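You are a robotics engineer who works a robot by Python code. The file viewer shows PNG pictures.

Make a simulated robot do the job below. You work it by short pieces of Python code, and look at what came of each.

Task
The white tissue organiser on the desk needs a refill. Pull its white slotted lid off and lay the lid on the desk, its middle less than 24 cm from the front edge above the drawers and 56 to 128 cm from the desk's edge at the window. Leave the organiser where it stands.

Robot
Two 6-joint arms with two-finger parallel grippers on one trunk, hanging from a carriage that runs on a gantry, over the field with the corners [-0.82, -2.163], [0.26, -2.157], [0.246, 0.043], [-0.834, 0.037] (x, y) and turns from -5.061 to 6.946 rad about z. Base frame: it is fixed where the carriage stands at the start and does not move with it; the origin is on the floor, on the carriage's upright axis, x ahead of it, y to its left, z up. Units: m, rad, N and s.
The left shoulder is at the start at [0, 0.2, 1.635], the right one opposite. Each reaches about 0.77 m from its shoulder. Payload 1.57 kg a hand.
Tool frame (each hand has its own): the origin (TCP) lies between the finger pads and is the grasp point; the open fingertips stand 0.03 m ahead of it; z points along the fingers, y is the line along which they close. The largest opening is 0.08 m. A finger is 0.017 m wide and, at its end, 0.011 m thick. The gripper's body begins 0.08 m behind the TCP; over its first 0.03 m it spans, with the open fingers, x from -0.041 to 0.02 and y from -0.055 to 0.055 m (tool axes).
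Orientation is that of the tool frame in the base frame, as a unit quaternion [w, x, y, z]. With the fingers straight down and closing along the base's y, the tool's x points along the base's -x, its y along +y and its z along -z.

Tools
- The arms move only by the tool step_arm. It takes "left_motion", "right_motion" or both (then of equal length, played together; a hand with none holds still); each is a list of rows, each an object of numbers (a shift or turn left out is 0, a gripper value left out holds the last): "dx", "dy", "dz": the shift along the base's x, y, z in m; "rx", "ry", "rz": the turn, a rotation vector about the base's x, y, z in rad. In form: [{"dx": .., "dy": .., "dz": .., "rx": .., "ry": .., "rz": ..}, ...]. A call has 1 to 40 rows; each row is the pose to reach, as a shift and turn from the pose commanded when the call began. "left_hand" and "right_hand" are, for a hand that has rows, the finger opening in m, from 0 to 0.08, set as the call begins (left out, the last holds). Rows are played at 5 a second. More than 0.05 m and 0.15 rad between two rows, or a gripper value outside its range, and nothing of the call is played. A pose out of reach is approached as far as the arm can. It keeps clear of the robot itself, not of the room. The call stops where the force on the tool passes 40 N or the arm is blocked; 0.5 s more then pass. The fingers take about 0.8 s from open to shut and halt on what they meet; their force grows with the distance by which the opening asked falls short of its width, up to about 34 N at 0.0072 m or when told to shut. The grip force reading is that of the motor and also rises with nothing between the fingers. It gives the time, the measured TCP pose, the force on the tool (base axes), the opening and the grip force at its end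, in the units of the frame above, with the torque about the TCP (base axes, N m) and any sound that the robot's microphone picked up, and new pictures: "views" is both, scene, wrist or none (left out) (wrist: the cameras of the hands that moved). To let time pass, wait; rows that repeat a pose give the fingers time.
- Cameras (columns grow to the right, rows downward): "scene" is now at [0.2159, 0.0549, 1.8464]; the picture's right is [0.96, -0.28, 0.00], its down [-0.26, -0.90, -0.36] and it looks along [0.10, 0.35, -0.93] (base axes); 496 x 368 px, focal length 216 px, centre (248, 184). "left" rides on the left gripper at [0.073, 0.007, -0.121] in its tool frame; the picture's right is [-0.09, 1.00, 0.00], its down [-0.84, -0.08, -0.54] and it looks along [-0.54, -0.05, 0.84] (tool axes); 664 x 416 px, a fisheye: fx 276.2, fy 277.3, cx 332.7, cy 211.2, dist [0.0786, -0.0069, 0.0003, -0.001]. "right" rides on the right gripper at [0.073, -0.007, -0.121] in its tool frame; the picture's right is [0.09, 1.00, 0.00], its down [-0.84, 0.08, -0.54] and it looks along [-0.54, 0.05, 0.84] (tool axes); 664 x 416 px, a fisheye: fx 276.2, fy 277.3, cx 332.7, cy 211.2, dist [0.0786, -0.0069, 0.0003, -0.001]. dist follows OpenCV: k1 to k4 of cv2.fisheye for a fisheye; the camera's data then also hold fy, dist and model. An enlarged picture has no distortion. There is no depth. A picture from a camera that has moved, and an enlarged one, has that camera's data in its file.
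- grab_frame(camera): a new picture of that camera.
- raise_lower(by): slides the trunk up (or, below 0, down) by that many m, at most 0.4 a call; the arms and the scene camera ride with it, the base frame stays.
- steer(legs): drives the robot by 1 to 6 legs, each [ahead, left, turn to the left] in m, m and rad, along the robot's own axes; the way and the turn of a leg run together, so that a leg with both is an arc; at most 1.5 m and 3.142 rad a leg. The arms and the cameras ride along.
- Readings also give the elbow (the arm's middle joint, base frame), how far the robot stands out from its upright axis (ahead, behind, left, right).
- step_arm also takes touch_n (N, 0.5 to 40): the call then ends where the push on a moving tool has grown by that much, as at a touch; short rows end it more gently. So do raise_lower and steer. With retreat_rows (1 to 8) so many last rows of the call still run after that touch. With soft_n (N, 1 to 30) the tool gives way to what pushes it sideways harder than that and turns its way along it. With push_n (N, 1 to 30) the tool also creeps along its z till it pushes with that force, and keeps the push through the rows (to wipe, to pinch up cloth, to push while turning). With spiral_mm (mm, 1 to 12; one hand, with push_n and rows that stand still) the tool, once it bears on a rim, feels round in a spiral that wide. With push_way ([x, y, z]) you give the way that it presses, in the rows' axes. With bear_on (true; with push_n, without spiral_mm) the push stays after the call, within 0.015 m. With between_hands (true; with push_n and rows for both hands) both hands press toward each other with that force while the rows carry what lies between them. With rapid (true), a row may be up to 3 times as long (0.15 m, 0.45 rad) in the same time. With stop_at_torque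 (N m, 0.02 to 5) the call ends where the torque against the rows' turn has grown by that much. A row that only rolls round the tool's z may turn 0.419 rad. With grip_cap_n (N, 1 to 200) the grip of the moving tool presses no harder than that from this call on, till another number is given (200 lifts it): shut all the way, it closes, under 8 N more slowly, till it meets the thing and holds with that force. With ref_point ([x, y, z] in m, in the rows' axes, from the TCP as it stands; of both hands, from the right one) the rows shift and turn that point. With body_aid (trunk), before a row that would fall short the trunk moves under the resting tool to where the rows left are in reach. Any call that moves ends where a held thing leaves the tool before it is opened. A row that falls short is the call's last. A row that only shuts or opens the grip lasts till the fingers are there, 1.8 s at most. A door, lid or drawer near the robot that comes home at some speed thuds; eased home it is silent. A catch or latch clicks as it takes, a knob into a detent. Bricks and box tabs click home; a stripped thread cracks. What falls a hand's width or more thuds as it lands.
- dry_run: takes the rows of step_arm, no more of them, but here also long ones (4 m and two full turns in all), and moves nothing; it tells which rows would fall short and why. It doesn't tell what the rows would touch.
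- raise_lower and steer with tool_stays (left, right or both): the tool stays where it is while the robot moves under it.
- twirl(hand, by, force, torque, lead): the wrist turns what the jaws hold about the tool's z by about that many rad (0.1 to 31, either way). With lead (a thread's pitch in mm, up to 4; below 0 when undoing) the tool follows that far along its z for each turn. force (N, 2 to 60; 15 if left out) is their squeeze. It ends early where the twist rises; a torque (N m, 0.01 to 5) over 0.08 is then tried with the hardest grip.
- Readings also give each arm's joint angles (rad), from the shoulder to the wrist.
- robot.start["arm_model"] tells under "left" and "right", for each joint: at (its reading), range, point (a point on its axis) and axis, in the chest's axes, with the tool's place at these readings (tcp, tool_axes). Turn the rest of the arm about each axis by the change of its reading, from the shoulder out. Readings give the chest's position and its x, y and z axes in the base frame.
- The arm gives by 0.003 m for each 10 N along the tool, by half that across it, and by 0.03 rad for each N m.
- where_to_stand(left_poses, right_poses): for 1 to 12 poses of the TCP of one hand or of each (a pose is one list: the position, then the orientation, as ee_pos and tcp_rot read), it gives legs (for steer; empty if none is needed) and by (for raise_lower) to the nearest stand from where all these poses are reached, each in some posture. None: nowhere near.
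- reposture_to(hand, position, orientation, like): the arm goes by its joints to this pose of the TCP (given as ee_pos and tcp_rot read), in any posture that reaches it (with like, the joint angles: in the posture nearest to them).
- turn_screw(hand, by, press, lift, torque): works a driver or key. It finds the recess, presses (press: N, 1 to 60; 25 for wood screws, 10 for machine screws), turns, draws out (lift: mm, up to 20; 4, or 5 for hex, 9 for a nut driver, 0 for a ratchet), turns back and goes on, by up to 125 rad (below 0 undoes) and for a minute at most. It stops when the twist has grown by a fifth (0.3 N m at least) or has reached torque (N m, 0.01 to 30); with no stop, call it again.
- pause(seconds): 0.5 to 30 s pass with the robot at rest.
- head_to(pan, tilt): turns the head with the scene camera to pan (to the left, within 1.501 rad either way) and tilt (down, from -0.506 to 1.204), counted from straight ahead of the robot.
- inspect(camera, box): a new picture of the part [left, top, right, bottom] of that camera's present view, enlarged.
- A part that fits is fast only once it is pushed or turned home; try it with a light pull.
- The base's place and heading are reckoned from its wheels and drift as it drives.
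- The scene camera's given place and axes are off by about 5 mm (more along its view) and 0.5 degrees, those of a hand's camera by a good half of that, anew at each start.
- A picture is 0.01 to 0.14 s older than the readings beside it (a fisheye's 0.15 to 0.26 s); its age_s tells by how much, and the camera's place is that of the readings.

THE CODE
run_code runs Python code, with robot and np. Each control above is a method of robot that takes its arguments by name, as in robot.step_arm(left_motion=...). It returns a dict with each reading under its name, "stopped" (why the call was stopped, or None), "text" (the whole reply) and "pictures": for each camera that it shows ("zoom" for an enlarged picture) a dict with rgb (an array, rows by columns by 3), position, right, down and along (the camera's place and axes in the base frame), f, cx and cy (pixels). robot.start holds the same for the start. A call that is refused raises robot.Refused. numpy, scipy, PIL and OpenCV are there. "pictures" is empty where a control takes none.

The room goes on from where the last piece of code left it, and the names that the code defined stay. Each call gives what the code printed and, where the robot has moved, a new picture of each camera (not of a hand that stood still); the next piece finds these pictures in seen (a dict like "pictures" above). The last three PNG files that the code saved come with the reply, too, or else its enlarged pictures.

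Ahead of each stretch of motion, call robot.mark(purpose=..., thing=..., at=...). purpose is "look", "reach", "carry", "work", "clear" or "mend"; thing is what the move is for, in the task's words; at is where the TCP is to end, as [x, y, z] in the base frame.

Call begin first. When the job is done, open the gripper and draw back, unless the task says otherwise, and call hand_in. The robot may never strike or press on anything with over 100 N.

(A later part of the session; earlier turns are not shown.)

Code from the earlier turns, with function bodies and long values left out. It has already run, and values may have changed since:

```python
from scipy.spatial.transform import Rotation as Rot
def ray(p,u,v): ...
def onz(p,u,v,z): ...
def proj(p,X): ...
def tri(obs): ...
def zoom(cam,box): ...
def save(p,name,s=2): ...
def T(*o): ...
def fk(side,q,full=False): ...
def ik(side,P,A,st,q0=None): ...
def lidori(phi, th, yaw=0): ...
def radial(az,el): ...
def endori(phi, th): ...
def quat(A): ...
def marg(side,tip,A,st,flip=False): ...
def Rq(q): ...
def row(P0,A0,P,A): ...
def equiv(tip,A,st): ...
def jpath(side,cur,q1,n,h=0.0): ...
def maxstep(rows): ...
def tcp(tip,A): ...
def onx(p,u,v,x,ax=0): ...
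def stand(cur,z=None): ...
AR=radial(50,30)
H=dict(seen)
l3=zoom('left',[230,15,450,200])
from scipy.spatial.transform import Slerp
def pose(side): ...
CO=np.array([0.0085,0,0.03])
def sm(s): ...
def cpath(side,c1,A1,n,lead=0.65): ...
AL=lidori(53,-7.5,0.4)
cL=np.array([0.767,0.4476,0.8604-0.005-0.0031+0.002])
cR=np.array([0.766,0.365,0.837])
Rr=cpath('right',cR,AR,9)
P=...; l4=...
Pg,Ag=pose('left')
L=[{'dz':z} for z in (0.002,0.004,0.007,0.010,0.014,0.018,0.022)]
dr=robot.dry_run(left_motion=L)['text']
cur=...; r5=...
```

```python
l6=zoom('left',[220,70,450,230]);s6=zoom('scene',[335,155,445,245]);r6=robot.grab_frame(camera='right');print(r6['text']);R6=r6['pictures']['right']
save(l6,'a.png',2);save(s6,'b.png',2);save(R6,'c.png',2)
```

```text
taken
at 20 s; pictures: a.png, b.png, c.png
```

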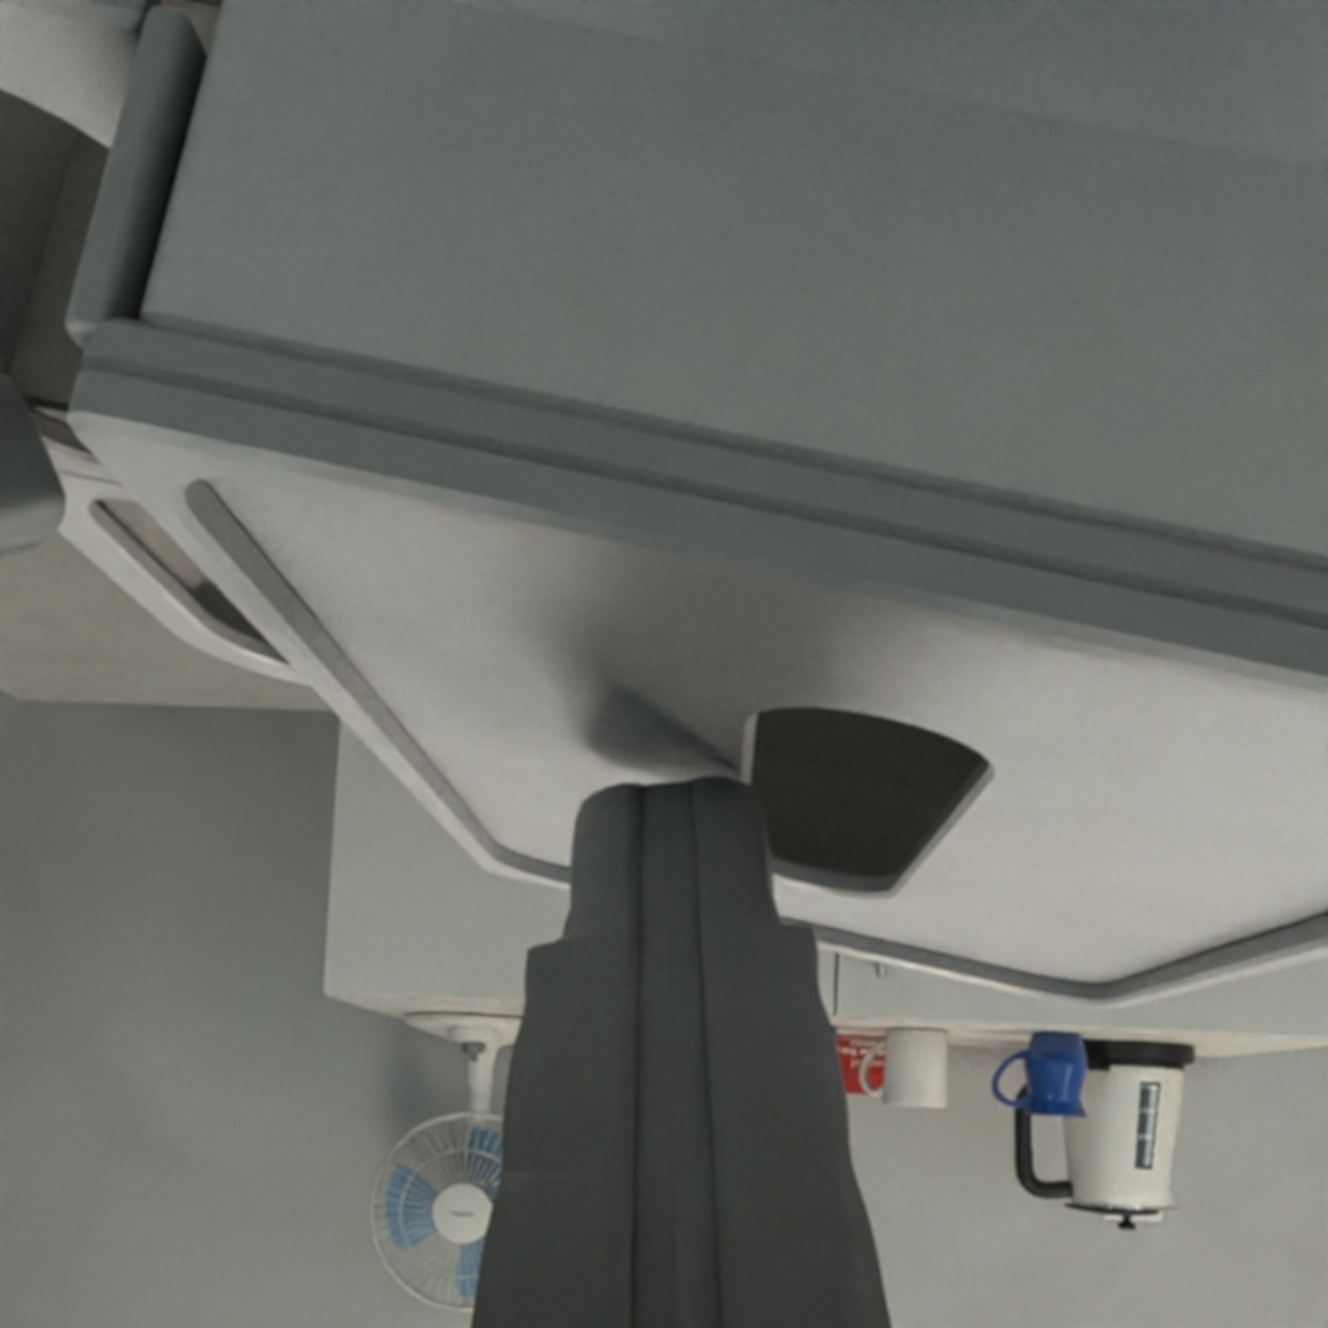

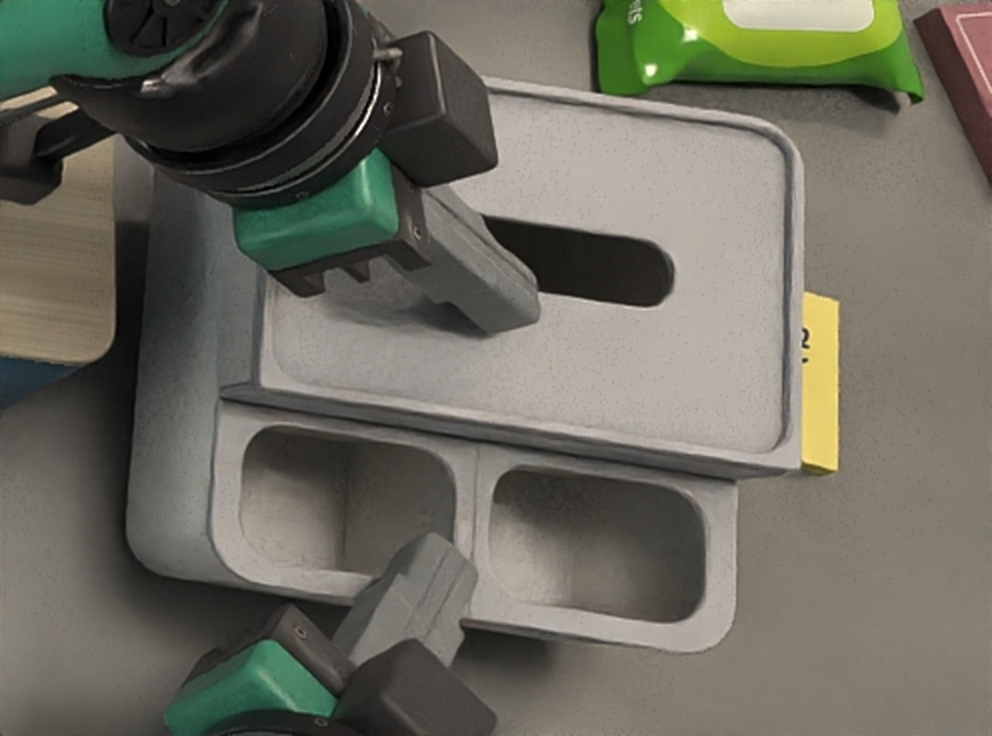

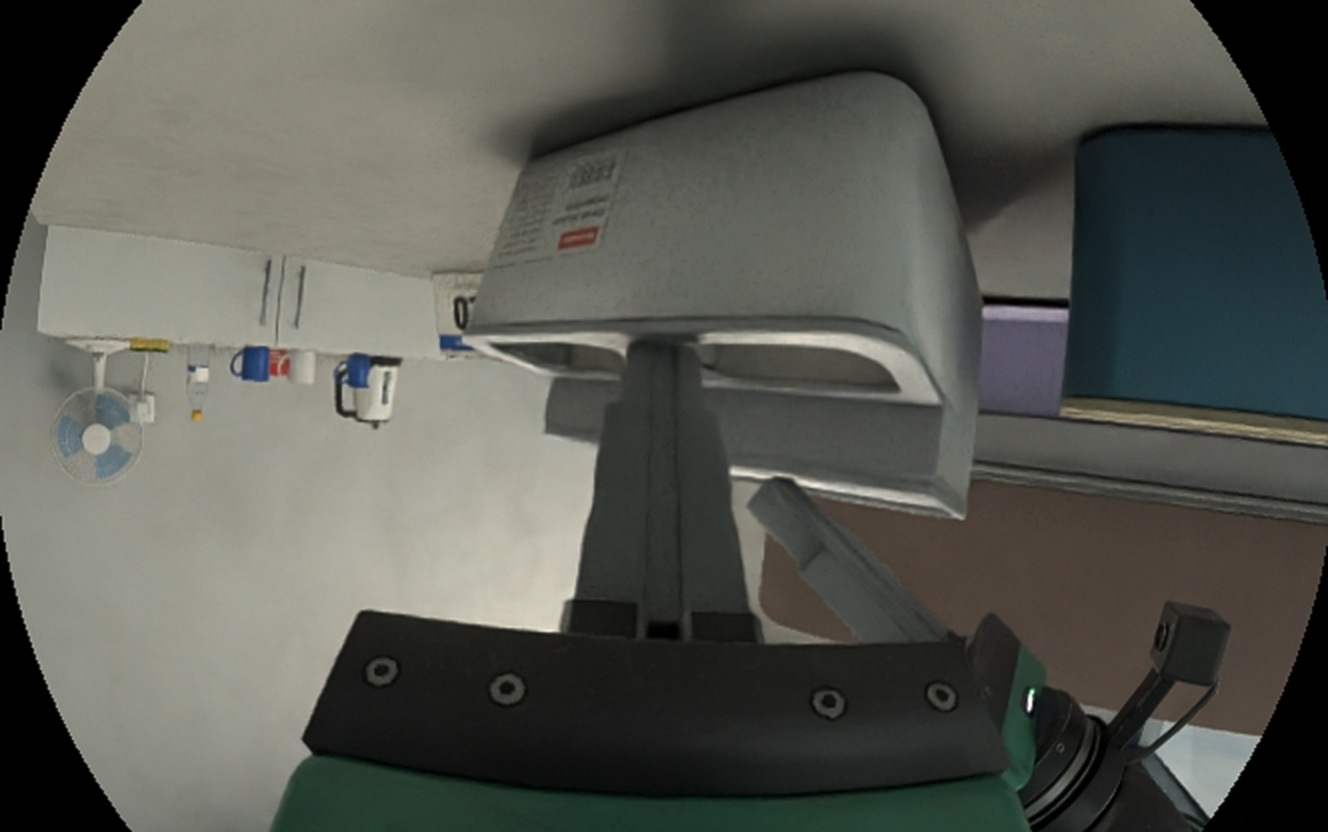

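```python
a=T((l6,70,412),(r5,1025,921));b=T((l6,487,871),(r5,66,762));c=T((l6,152,8),(r5,1060,700));print(a,b,c,sep='\n')
L6=seen['left']
d=tri([(L6,520,176),(r5,1127/2,998/2)]);print(d)
ex=b[0]-a[0];ex/=np.linalg.norm(ex);ey=d[0]-a[0];ey-=ex*(ex@ey);ey/=np.linalg.norm(ey);ez=np.cross(ex,ey);print(ex,ey,ez)
print('front bottom mid',a[0]+0.09*ex-0.063*ey-0.11*ez,'front rim mid',a[0]+0.09*ex-0.063*ey-0.029*ez)
print('bottom now',[onz(R6,u/2,v/2,0.754) for u,v in[(545,156),(700,108),(830,74)]])
print('bottom before',[onz(H['right'],u,v,0.754) for u,v in[(268,53),(340,23),(400,5)]])
print('blue now/before',onz(R6,1120/2,128/2,0.754),onz(H['right'],535,37,0.754))
P,A=pose('right');print('R tip',P+A@CO);P,A=pose('left');print('L tip',P+A@CO)
print(R6['position'],r5['position'],L6['position'],l6['position'])
```

```text
(array([0.6962, 0.4159, 0.8746]), [0.0028152602385120846, 0.002815260238511985])
(array([0.8767, 0.4149, 0.8748]), [0.0038465591314966723, 0.003846559131496406])
(array([0.6954, 0.4204, 0.8476]), [0.00247030829882279, 0.0024703082988227726])
(array([0.6943, 0.5186, 0.8997]), [0.004713816391358752, 0.004713816391358883])
[ 1.     -0.0057  0.001 ] [0.0053 0.9714 0.2372] [-0.0023 -0.2372  0.9715]
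front bottom mid [0.7861 0.3803 0.7529] front rim mid [0.7859 0.3611 0.8316]
bottom now [array([0.8533, 0.3811, 0.754 ]), array([0.7724, 0.3804, 0.754 ]), array([0.7248, 0.3782, 0.754 ])]
bottom before [array([0.8586, 0.3641, 0.754 ]), array([0.7726, 0.3627, 0.754 ]), array([0.7232, 0.3635, 0.754 ])]
blue now/before [0.6414 0.4278 0.754 ] [0.638  0.4261 0.754 ]
R tip [0.7657 0.3638 0.832 ]
L tip [0.7685 0.4513 0.8785]
[0.6675 0.2369 0.8497] [0.667  0.2369 0.8497] [0.6079 0.459  0.9153] [0.6079 0.459  0.9153]
at 20 s; pictures: none, as the robot has not moved
```

```python
def arc(t):
    t=np.radians(t);return np.array([0.006*np.cos(t)-0.081*np.sin(t),0.006*np.sin(t)+0.081*np.cos(t)])
Rr=[]
for t in (12,9.5,7,4.5,2.5,1,0):
    d=arc(t)-arc(13.7);Rr.append({'dy':float(d[0]),'dz':float(d[1])})
print(Rr[-1],robot.dry_run(right_motion=Rr+[{'dy':0.023,'dz':0.001}])['text'])
def tipc(c,A): return np.array(c)-A@[0.0085,0,0]
for phi in (56,58):
  for z in (1.19,1.20,1.21):
    s_=stand(cur,z);A=lidori(phi,-8.5)
    print(phi,z,np.round([marg('left',tipc([0.779,0.465,0.853],A),A,s_),marg('left',tipc([0.779,0.446,0.853],A),A,s_),marg('left',tipc([0.779,0.446,0.873],A),A,s_),
       marg('right',tipc([0.783,0.390,0.834],radial(49,27)),radial(49,27),s_)],3).tolist())
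```

```text
{'dy': 0.019354595111329236, 'dz': 0.0008834924037969538} every row is in reach
56 1.19 [[0.013, 0.083], [0.022, 0.05], [0.029, -0.017], [0.015, 0.535]]
56 1.2 [[0.009, 0.123], [0.019, 0.086], [0.026, 0.016], [0.011, 0.596]]
56 1.21 [[0.005, 0.17], [0.015, 0.124], [0.022, 0.05], [0.006, 0.668]]
58 1.19 [[0.015, 0.104], [0.024, 0.077], [0.031, 0.011], [0.015, 0.535]]
58 1.2 [[0.011, 0.142], [0.02, 0.112], [0.028, 0.043], [0.011, 0.596]]
58 1.21 [[0.007, 0.185], [0.016, 0.148], [0.024, 0.077], [0.006, 0.668]]
at 20 s; pictures: scene
```

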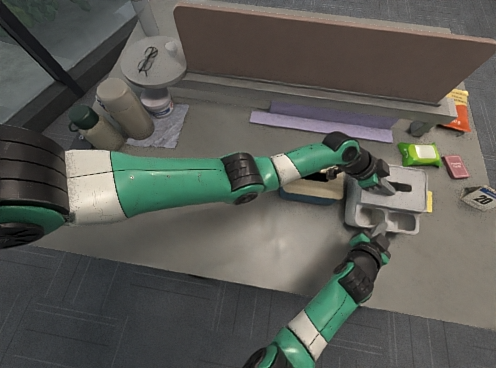

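```python
P,A=pose('right')
robot.mark(purpose='mend',thing='white tissue organiser (ease it level)',at=(P+[0,0.0194,0.001]).tolist())
cur=robot.step_arm(right_motion=Rr,push_n=8,push_way=[0,0,-1],views='both');print(cur['text'])
L7=robot.grab_frame(camera='left')['pictures']['left'];save(L7,'a.png',1)
```

```text
t: 21.9
left_ee_pos: [0.7501, 0.4513, 0.9005]
left_tcp_rot: [0.447, -0.033, 0.893, -0.051]
left_ft_force: [0.5, -0.9, -0.3]
left_moment: [-0.01, -0.01, 0.02]
left_gripper_width: 0.0
left_gripper_force: 10.6
left_joint angles: [0.084, 0.817, 0.0, 0.792, 0.641, -0.881, -0.688]
left_elbow: [0.3638, 0.3456, 1.0599]
right_ee_pos: [0.7546, 0.3666, 0.8549]
right_tcp_rot: [0.46, -0.363, 0.782, 0.213]
right_ft_force: [0.6, -2.4, 7.4]
right_moment: [0.04, -0.16, -0.07]
right_gripper_width: 0.0
right_gripper_force: 23.6
right_joint angles: [-0.422, 0.852, 0.0, 0.414, -0.023, -0.202, 0.024]
right_elbow: [0.4907, 0.0539, 1.0695]
right joints allow a turn about the tool's z of: [3.142, -3.665]
trunk travel left (down, up): [-0.242, 0.394]
robot x, y, heading: [0.2437, 0.0426, 0.45]
stands out: [0.664, 0.094, 0.295, 0.283]
chest position: [0.2434, 0.0421, 1.2419]
chest axes: [[0.8997, 0.4366, 0.0004], [-0.4366, 0.8997, -0.0004], [-0.0006, 0.0002, 1.0]]
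head pan, tilt: [1.29, 1.201]
at 22 s; pictures: scene, right, a.png
```

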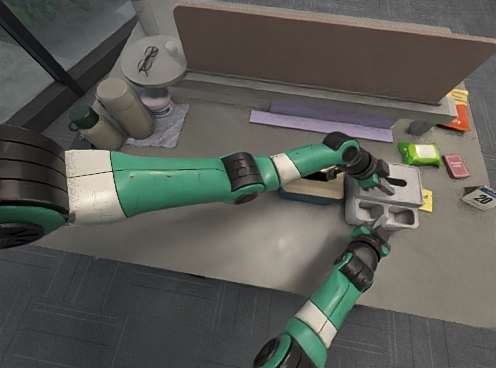

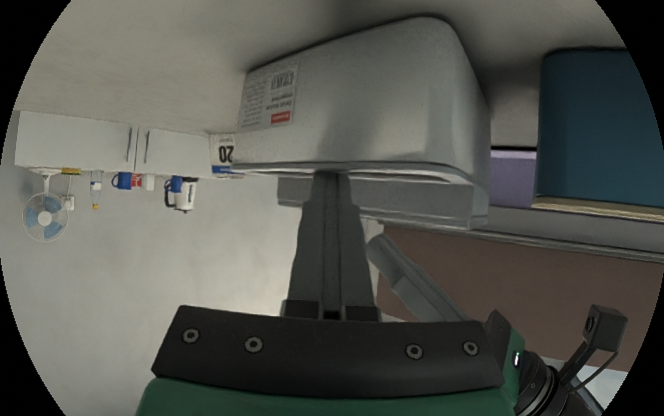

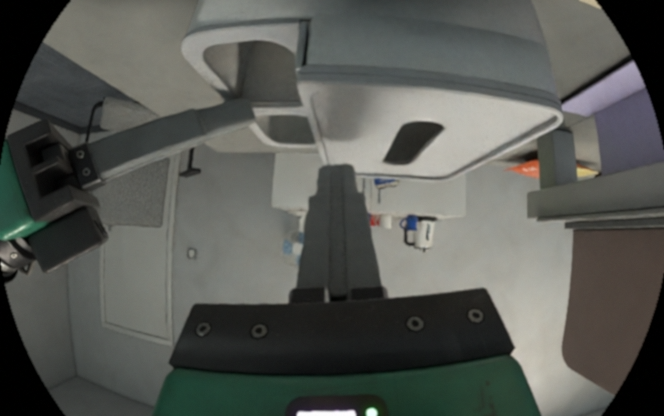

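```python
l7=zoom('left',[270,45,460,200]);r7=zoom('right',[265,140,500,270]);save(l7,'a.png',2);save(r7,'b.png',2)
l7b=zoom('left',[510,70,580,140]);save(l7b,'c.png',1)
```

```text
at 22 s; pictures: a.png, b.png, c.png
```

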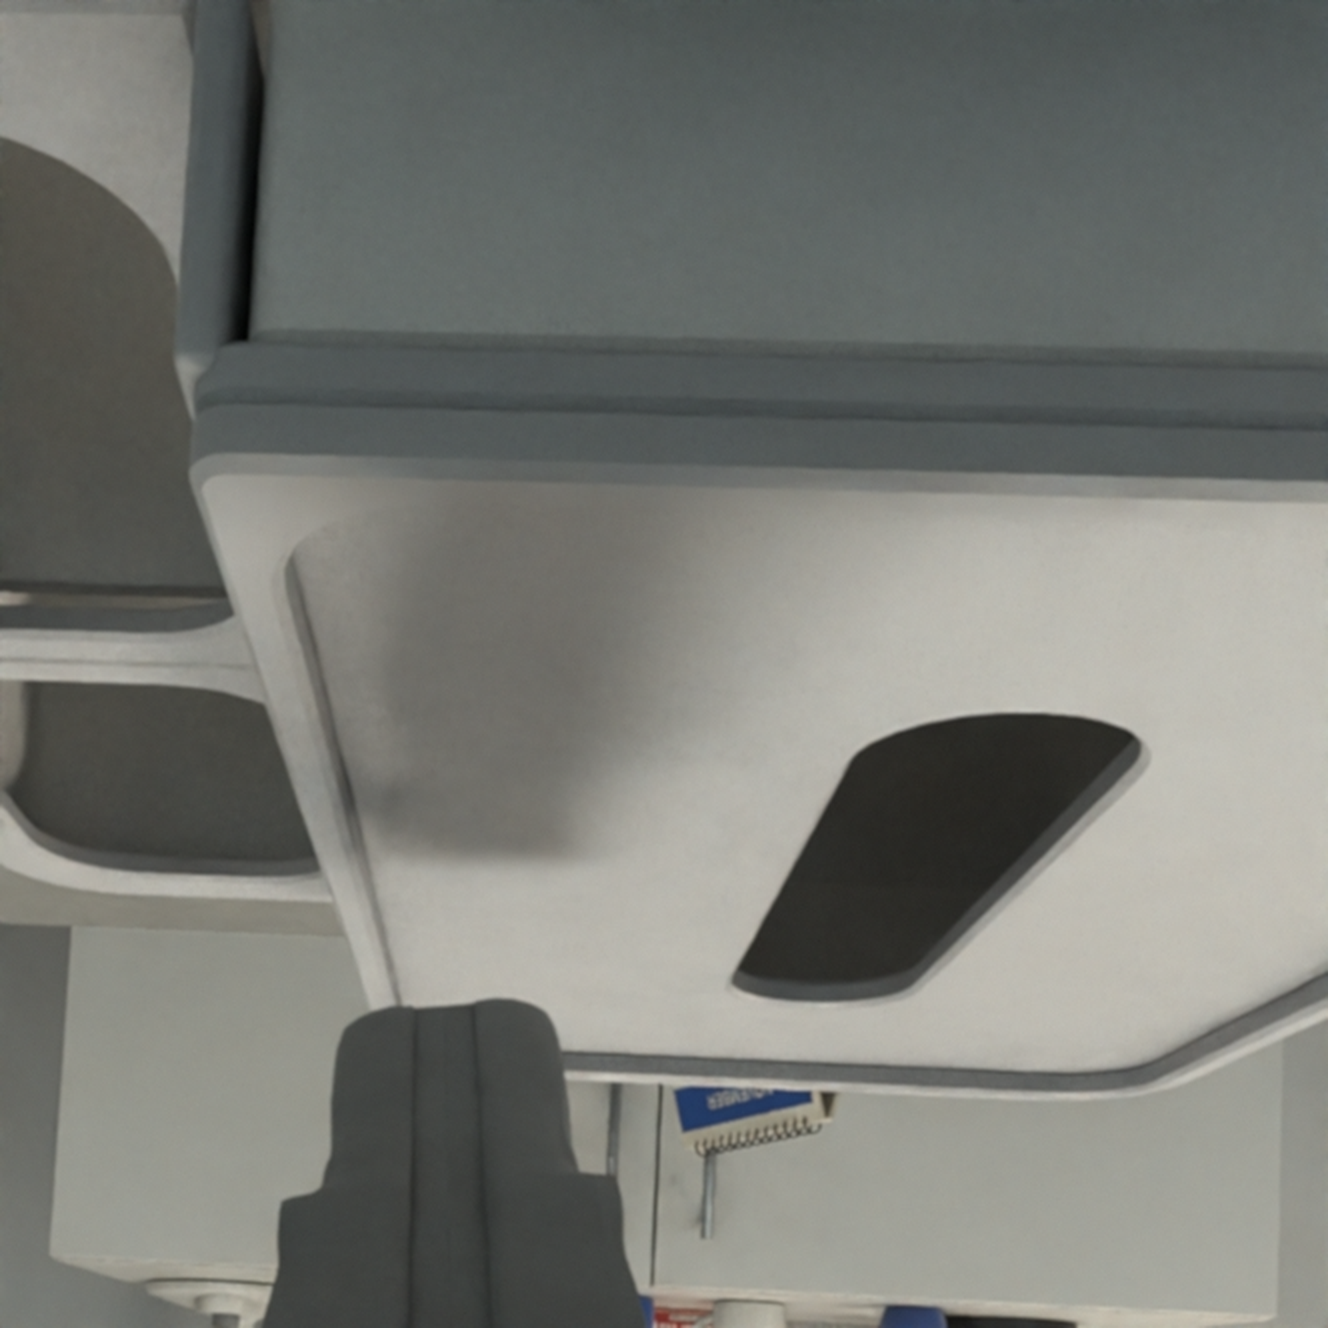

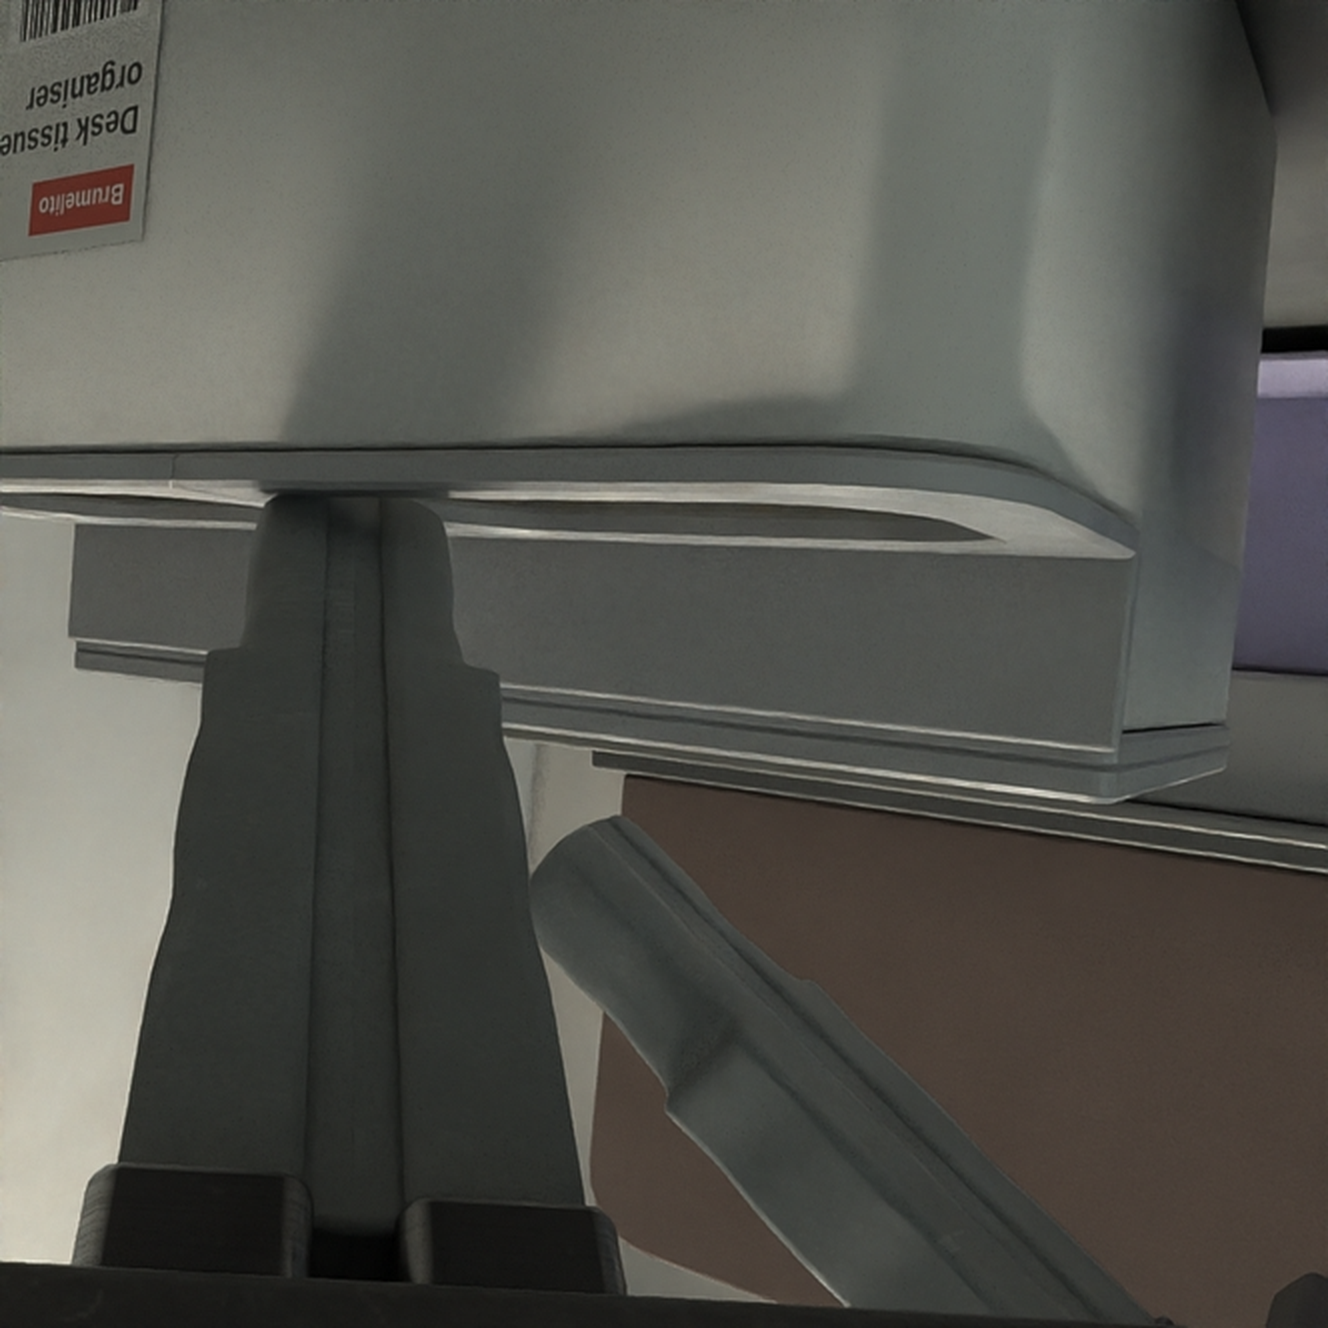

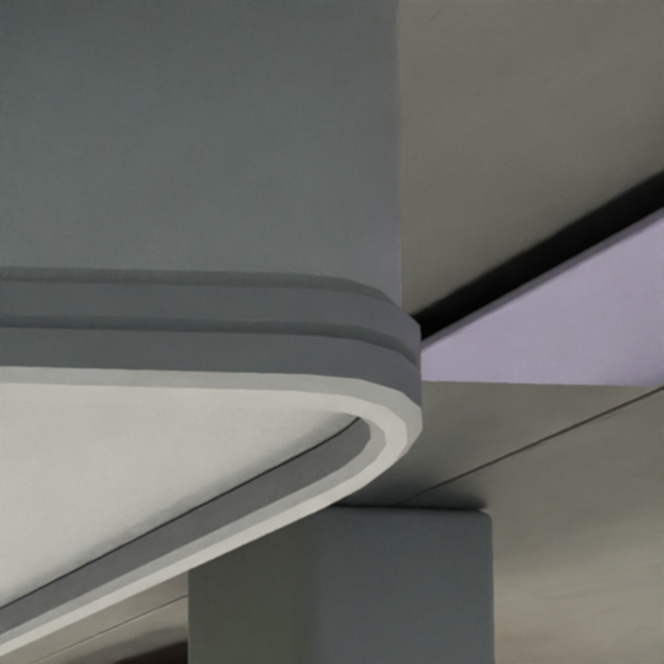

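```python
print('FL',T((l7,192,458),(r7,1103,800)))
for nm,p,fr,sl in (('now',l7,[(193,480),(262,690),(370,1003)],[(855,757),(733,978),(1143,765),(915,985),(1020,712),(830,1000)]),('before',l3,[(357,435),(428,618),(556,938)],[(925,680),(838,862),(1160,685),(990,866),(1060,636),(910,882)])):
    print(nm,p['position'],[onz(p,u/2,v/2,0.8615) for u,v in fr],[onz(p,u/2,v/2,0.858) for u,v in sl])
print([onx(r7,u/2,v/2,0.445,1) for u,v in[(620,750),(620,700),(620,695),(620,540)]])
```

```text
FL (array([0.6982, 0.4387, 0.8642]), [0.0016112929734903487, 0.001611292973490228])
now [0.6096 0.4578 0.9136] [array([0.702 , 0.4381, 0.8615]), array([0.7306, 0.4381, 0.8615]), array([0.8298, 0.4389, 0.8615])] [array([0.7491, 0.486 , 0.858 ]), array([0.8236, 0.4863, 0.858 ]), array([0.749, 0.51 , 0.858]), array([0.824 , 0.5096, 0.858 ]), array([0.739 , 0.4967, 0.858 ]), array([0.8334, 0.5007, 0.858 ])]
before [0.603  0.4486 0.9147] [array([0.7008, 0.4254, 0.8615]), array([0.73  , 0.4255, 0.8615]), array([0.8733, 0.4268, 0.8615])] [array([0.7493, 0.4739, 0.858 ]), array([0.8225, 0.4747, 0.858 ]), array([0.7485, 0.4978, 0.858 ]), array([0.8215, 0.4981, 0.858 ]), array([0.7377, 0.4844, 0.858 ]), array([0.8333, 0.4879, 0.858 ])]
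[array([0.765 , 0.445 , 0.8679]), array([0.7657, 0.445 , 0.8605]), array([0.7658, 0.445 , 0.8598]), array([0.7681, 0.445 , 0.8368])]
at 22 s; pictures: none, as the robot has not moved
```

```python
def upath(side,c1,A1,n):  # rise first, then across
    P0,A0=pose(side);c0=P0+A0@CO;sl=Slerp([0,1],Rot.from_matrix([A0,A1]));rows=[]
    for i in range(1,n+1):
        s=i/n;a=sm((s-0.15)/0.85);c=c0+(np.array(c1)-c0)*[a,a,sm(s/0.85)];A=sl(sm(s/0.85)).as_matrix()
        rows.append(row(P0,A0,c-A@CO,A))
    return rows
AL=lidori(58,-8.5,0.3);AR=radial(49,27);D=0.040
cL=np.array([0.775,0.4595,0.8565+D]);cR=np.array([0.785,0.384,0.843+D])
L=upath('left',cL,AL,7);Rr=upath('right',cR,AR,7)
def ex_(rows,d): r=dict(rows[-1]);r['dx']+=d[0];r['dy']+=d[1];r['dz']+=d[2];return r
dr=robot.dry_run(left_motion=L+[ex_(L,[0,-0.013,-0.003]),ex_(L,[0,-0.013,-0.003]),ex_(L,[0,-0.013,0.015])],right_motion=Rr+[Rr[-1]]+[ex_(Rr,[0,0,-0.016])]*2)['text'];print(dr)
if 'every row' in dr:
    robot.mark(purpose='mend',thing='white slotted lid (grip anew)',at=(cL-AL@CO-[0,0,D]).tolist())
    cur=robot.step_arm(left_motion=L,right_motion=Rr,left_hand=0.062);print(cur['stopped'],cur['chest position'])
    for s in('left','right'): P,A=pose(s);print(P+A@CO)
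    if cur['stopped'] is None:
        cur=robot.raise_lower(by=-D,touch_n=5);print(cur['text'])
        for s in('left','right'): P,A=pose(s);print(P+A@CO)
        l8=zoom('left',[230,110,430,250]);r8=zoom('right',[300,140,430,250])
        save(l8,'a.png',2);save(r8,'b.png',2)
```

```text
every row is in reach
None [0.2428, 0.0408, 1.2414]
[0.7739 0.4612 0.896 ]
[0.7816 0.3829 0.8789]
t: 27.5
left_ee_pos: [0.7538, 0.463, 0.8791]
left_tcp_rot: [0.484, -0.04, 0.872, -0.062]
left_ft_force: [0.0, -0.7, 0.5]
left_moment: [-0.01, 0.01, 0.02]
left_gripper_width: 0.062
left_gripper_force: 0.0
left_joint angles: [0.113, 0.833, 0.0, 0.766, 0.756, -0.845, -0.763]
left_elbow: [0.3637, 0.3542, 1.0258]
right_ee_pos: [0.7657, 0.3668, 0.8611]
right_tcp_rot: [0.469, -0.356, 0.778, 0.218]
right_ft_force: [0.9, -0.1, -0.1]
right_moment: [-0.01, 0.02, -0.01]
right_gripper_width: 0.0
right_gripper_force: 23.9
right_joint angles: [-0.403, 0.768, 0.0, 0.763, 0.016, -0.445, -0.012]
right_elbow: [0.4828, 0.0405, 1.0094]
trunk travel left (down, up): [-0.202, 0.434]
robot x, y, heading: [0.2437, 0.0426, 0.45]
stands out: [0.688, 0.094, 0.312, 0.282]
chest position: [0.2421, 0.041, 1.202]
chest axes: [[0.8996, 0.4366, 0.0], [-0.4366, 0.8996, 0.0], [0.0, 0.0, 1.0]]
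head pan, tilt: [1.29, 1.201]
[0.7748 0.4598 0.8563]
[0.7803 0.384  0.8396]
at 28 s; pictures: scene, right, left, a.png, b.png
```

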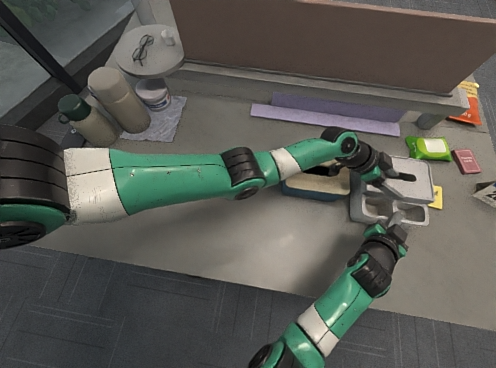

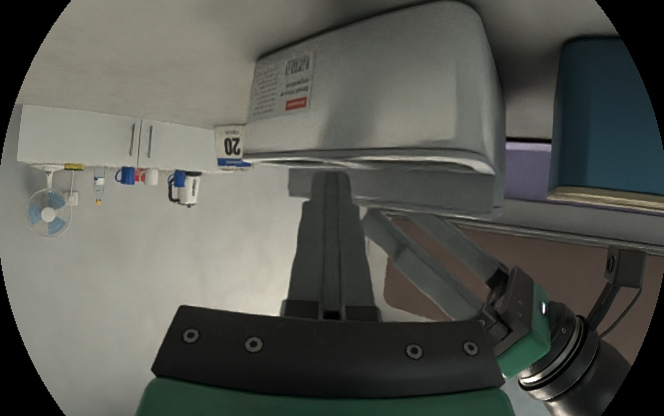

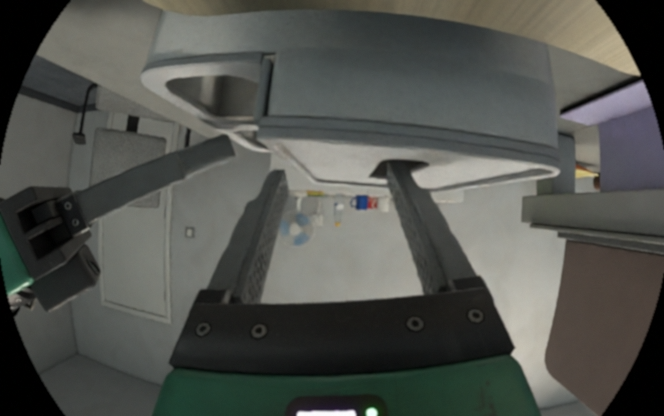

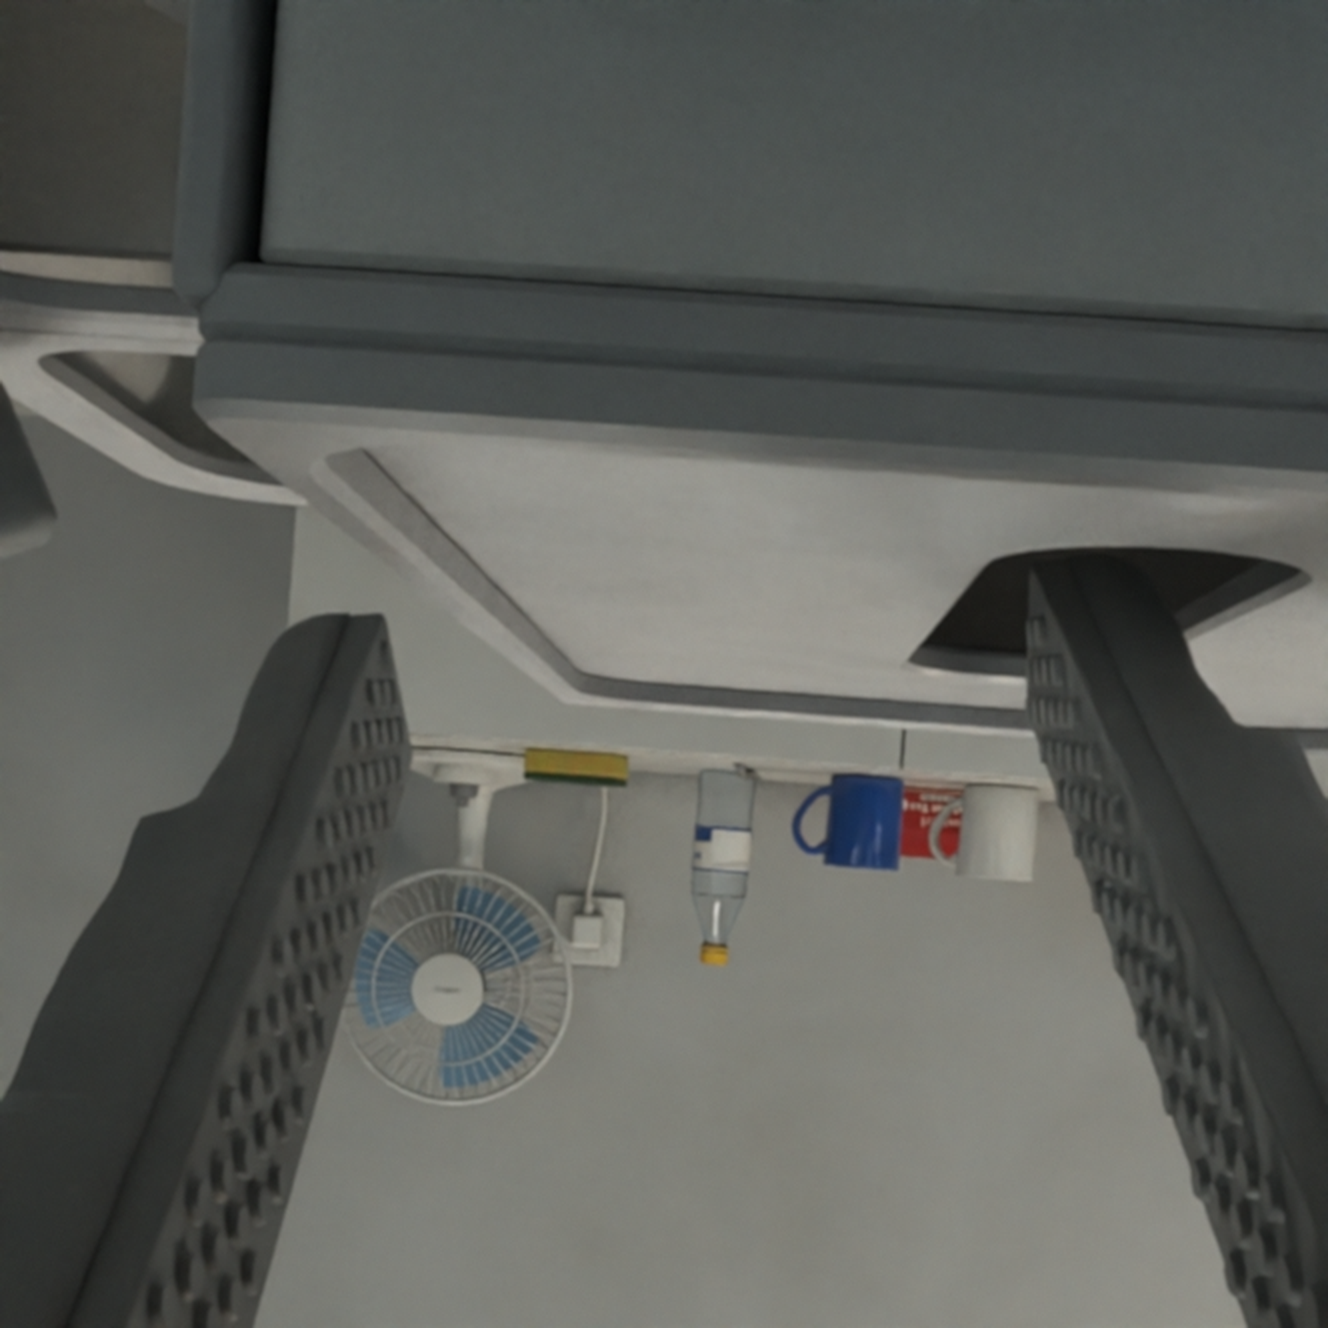

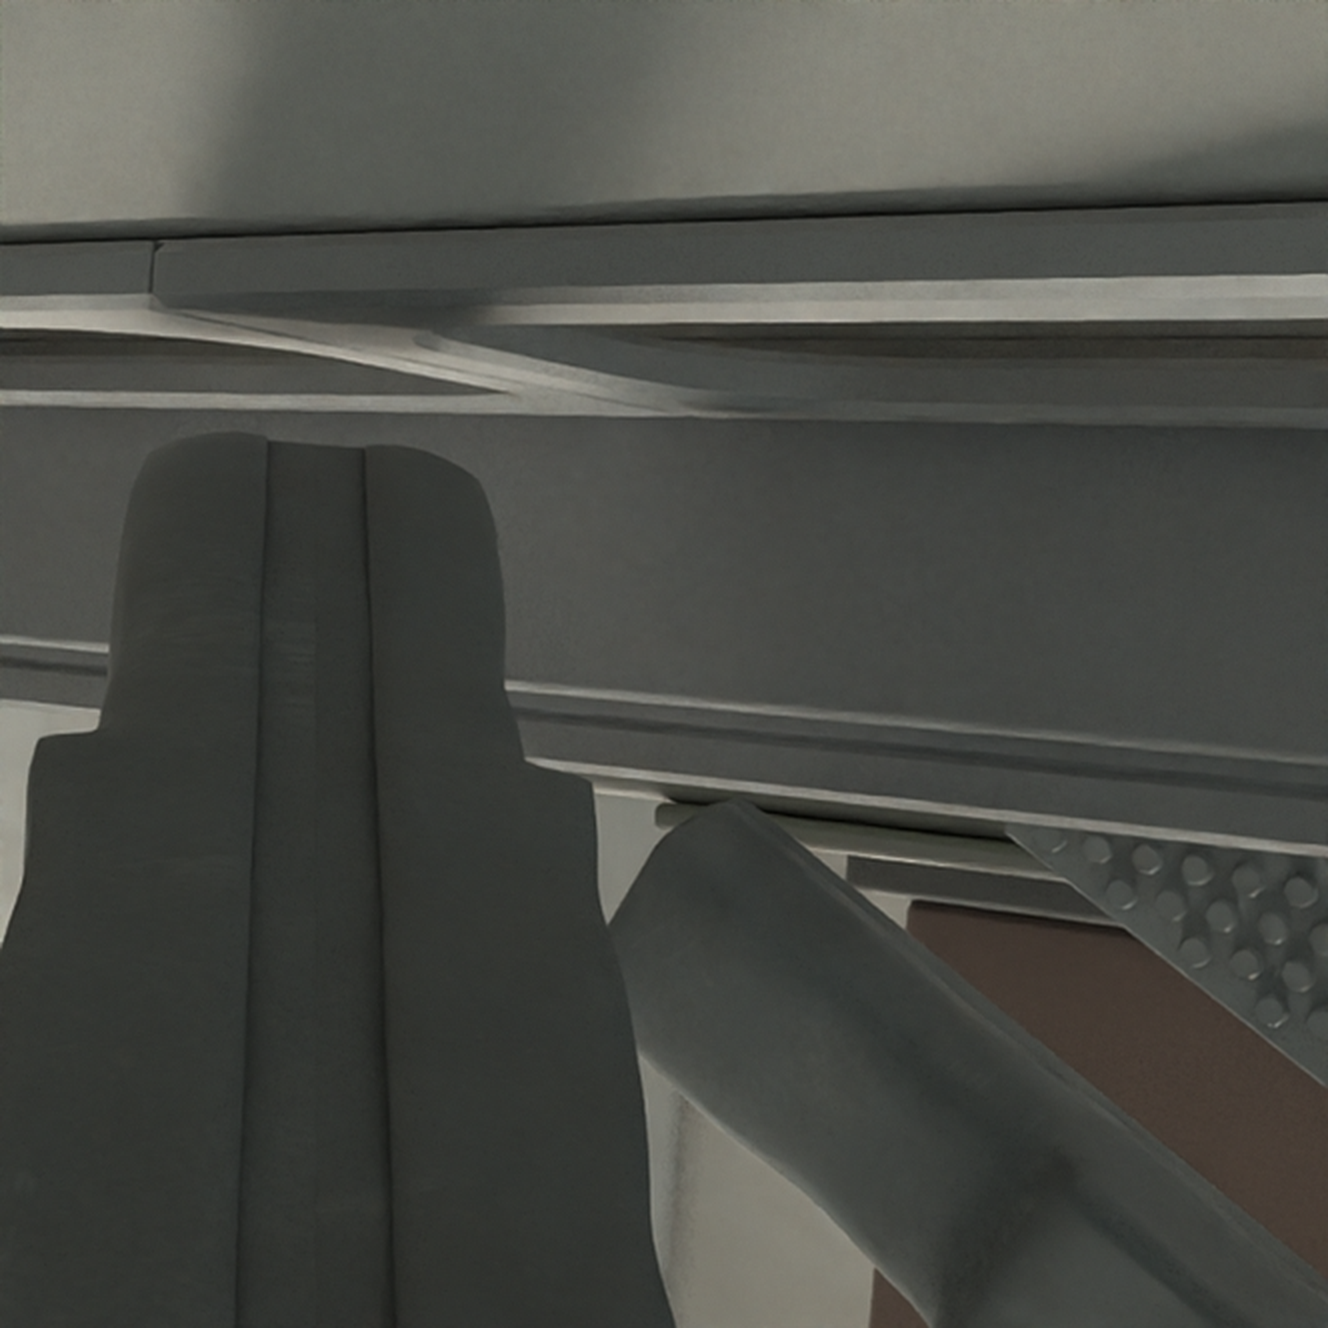

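```python
P,A=pose('left')
robot.mark(purpose='mend',thing='white slotted lid (grip anew)',at=(P+[0,0,-0.0027]).tolist())
cur=robot.step_arm(left_motion=[{'dz':-0.0027}]);print(cur['left_ee_pos'],cur['left_ft_force'])
cur=robot.step_arm(left_motion=[{'dz':0.0}],left_hand=0.0,grip_cap_n=22);print(cur['text'])
l9=zoom('left',[270,130,400,210]);r9=zoom('right',[345,185,415,245])
save(l9,'a.png',2);save(r9,'b.png',2)
```

```text
[0.7556, 0.4628, 0.8759] [0.4, 0.5, -0.5]
t: 29.2
left_ee_pos: [0.7556, 0.4626, 0.8758]
left_tcp_rot: [0.484, -0.04, 0.872, -0.064]
left_ft_force: [-0.4, 0.3, 0.7]
left_mean force: [-0.34, -0.26, 0.4]
left_moment: [0.01, 0.07, 0.04]
left_gripper_width: 0.0485
left_gripper_force: 19.2
left_joint angles: [0.113, 0.843, 0.0, 0.733, 0.771, -0.827, -0.784]
left_elbow: [0.3639, 0.3572, 1.0269]
right_ee_pos: [0.7658, 0.3669, 0.861]
right_tcp_rot: [0.47, -0.356, 0.778, 0.218]
right_ft_force: [-0.4, -0.6, -0.1]
right_mean force: [-0.18, -0.07, -0.38]
right_moment: [0.0, 0.0, 0.0]
right_gripper_width: 0.0
right_gripper_force: 23.5
right_joint angles: [-0.403, 0.768, 0.0, 0.763, 0.016, -0.443, -0.012]
right_elbow: [0.4828, 0.0405, 1.0094]
left joints allow a turn about the tool's z of: [2.094, -3.665]
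trunk travel left (down, up): [-0.202, 0.434]
robot x, y, heading: [0.2437, 0.0426, 0.45]
stands out: [0.687, 0.094, 0.312, 0.282]
chest position: [0.2421, 0.041, 1.202]
chest axes: [[0.8997, 0.4366, 0.0], [-0.4366, 0.8997, 0.0], [0.0, 0.0, 1.0]]
head pan, tilt: [1.29, 1.201]
at 29 s; pictures: scene, left, a.png, b.png
```

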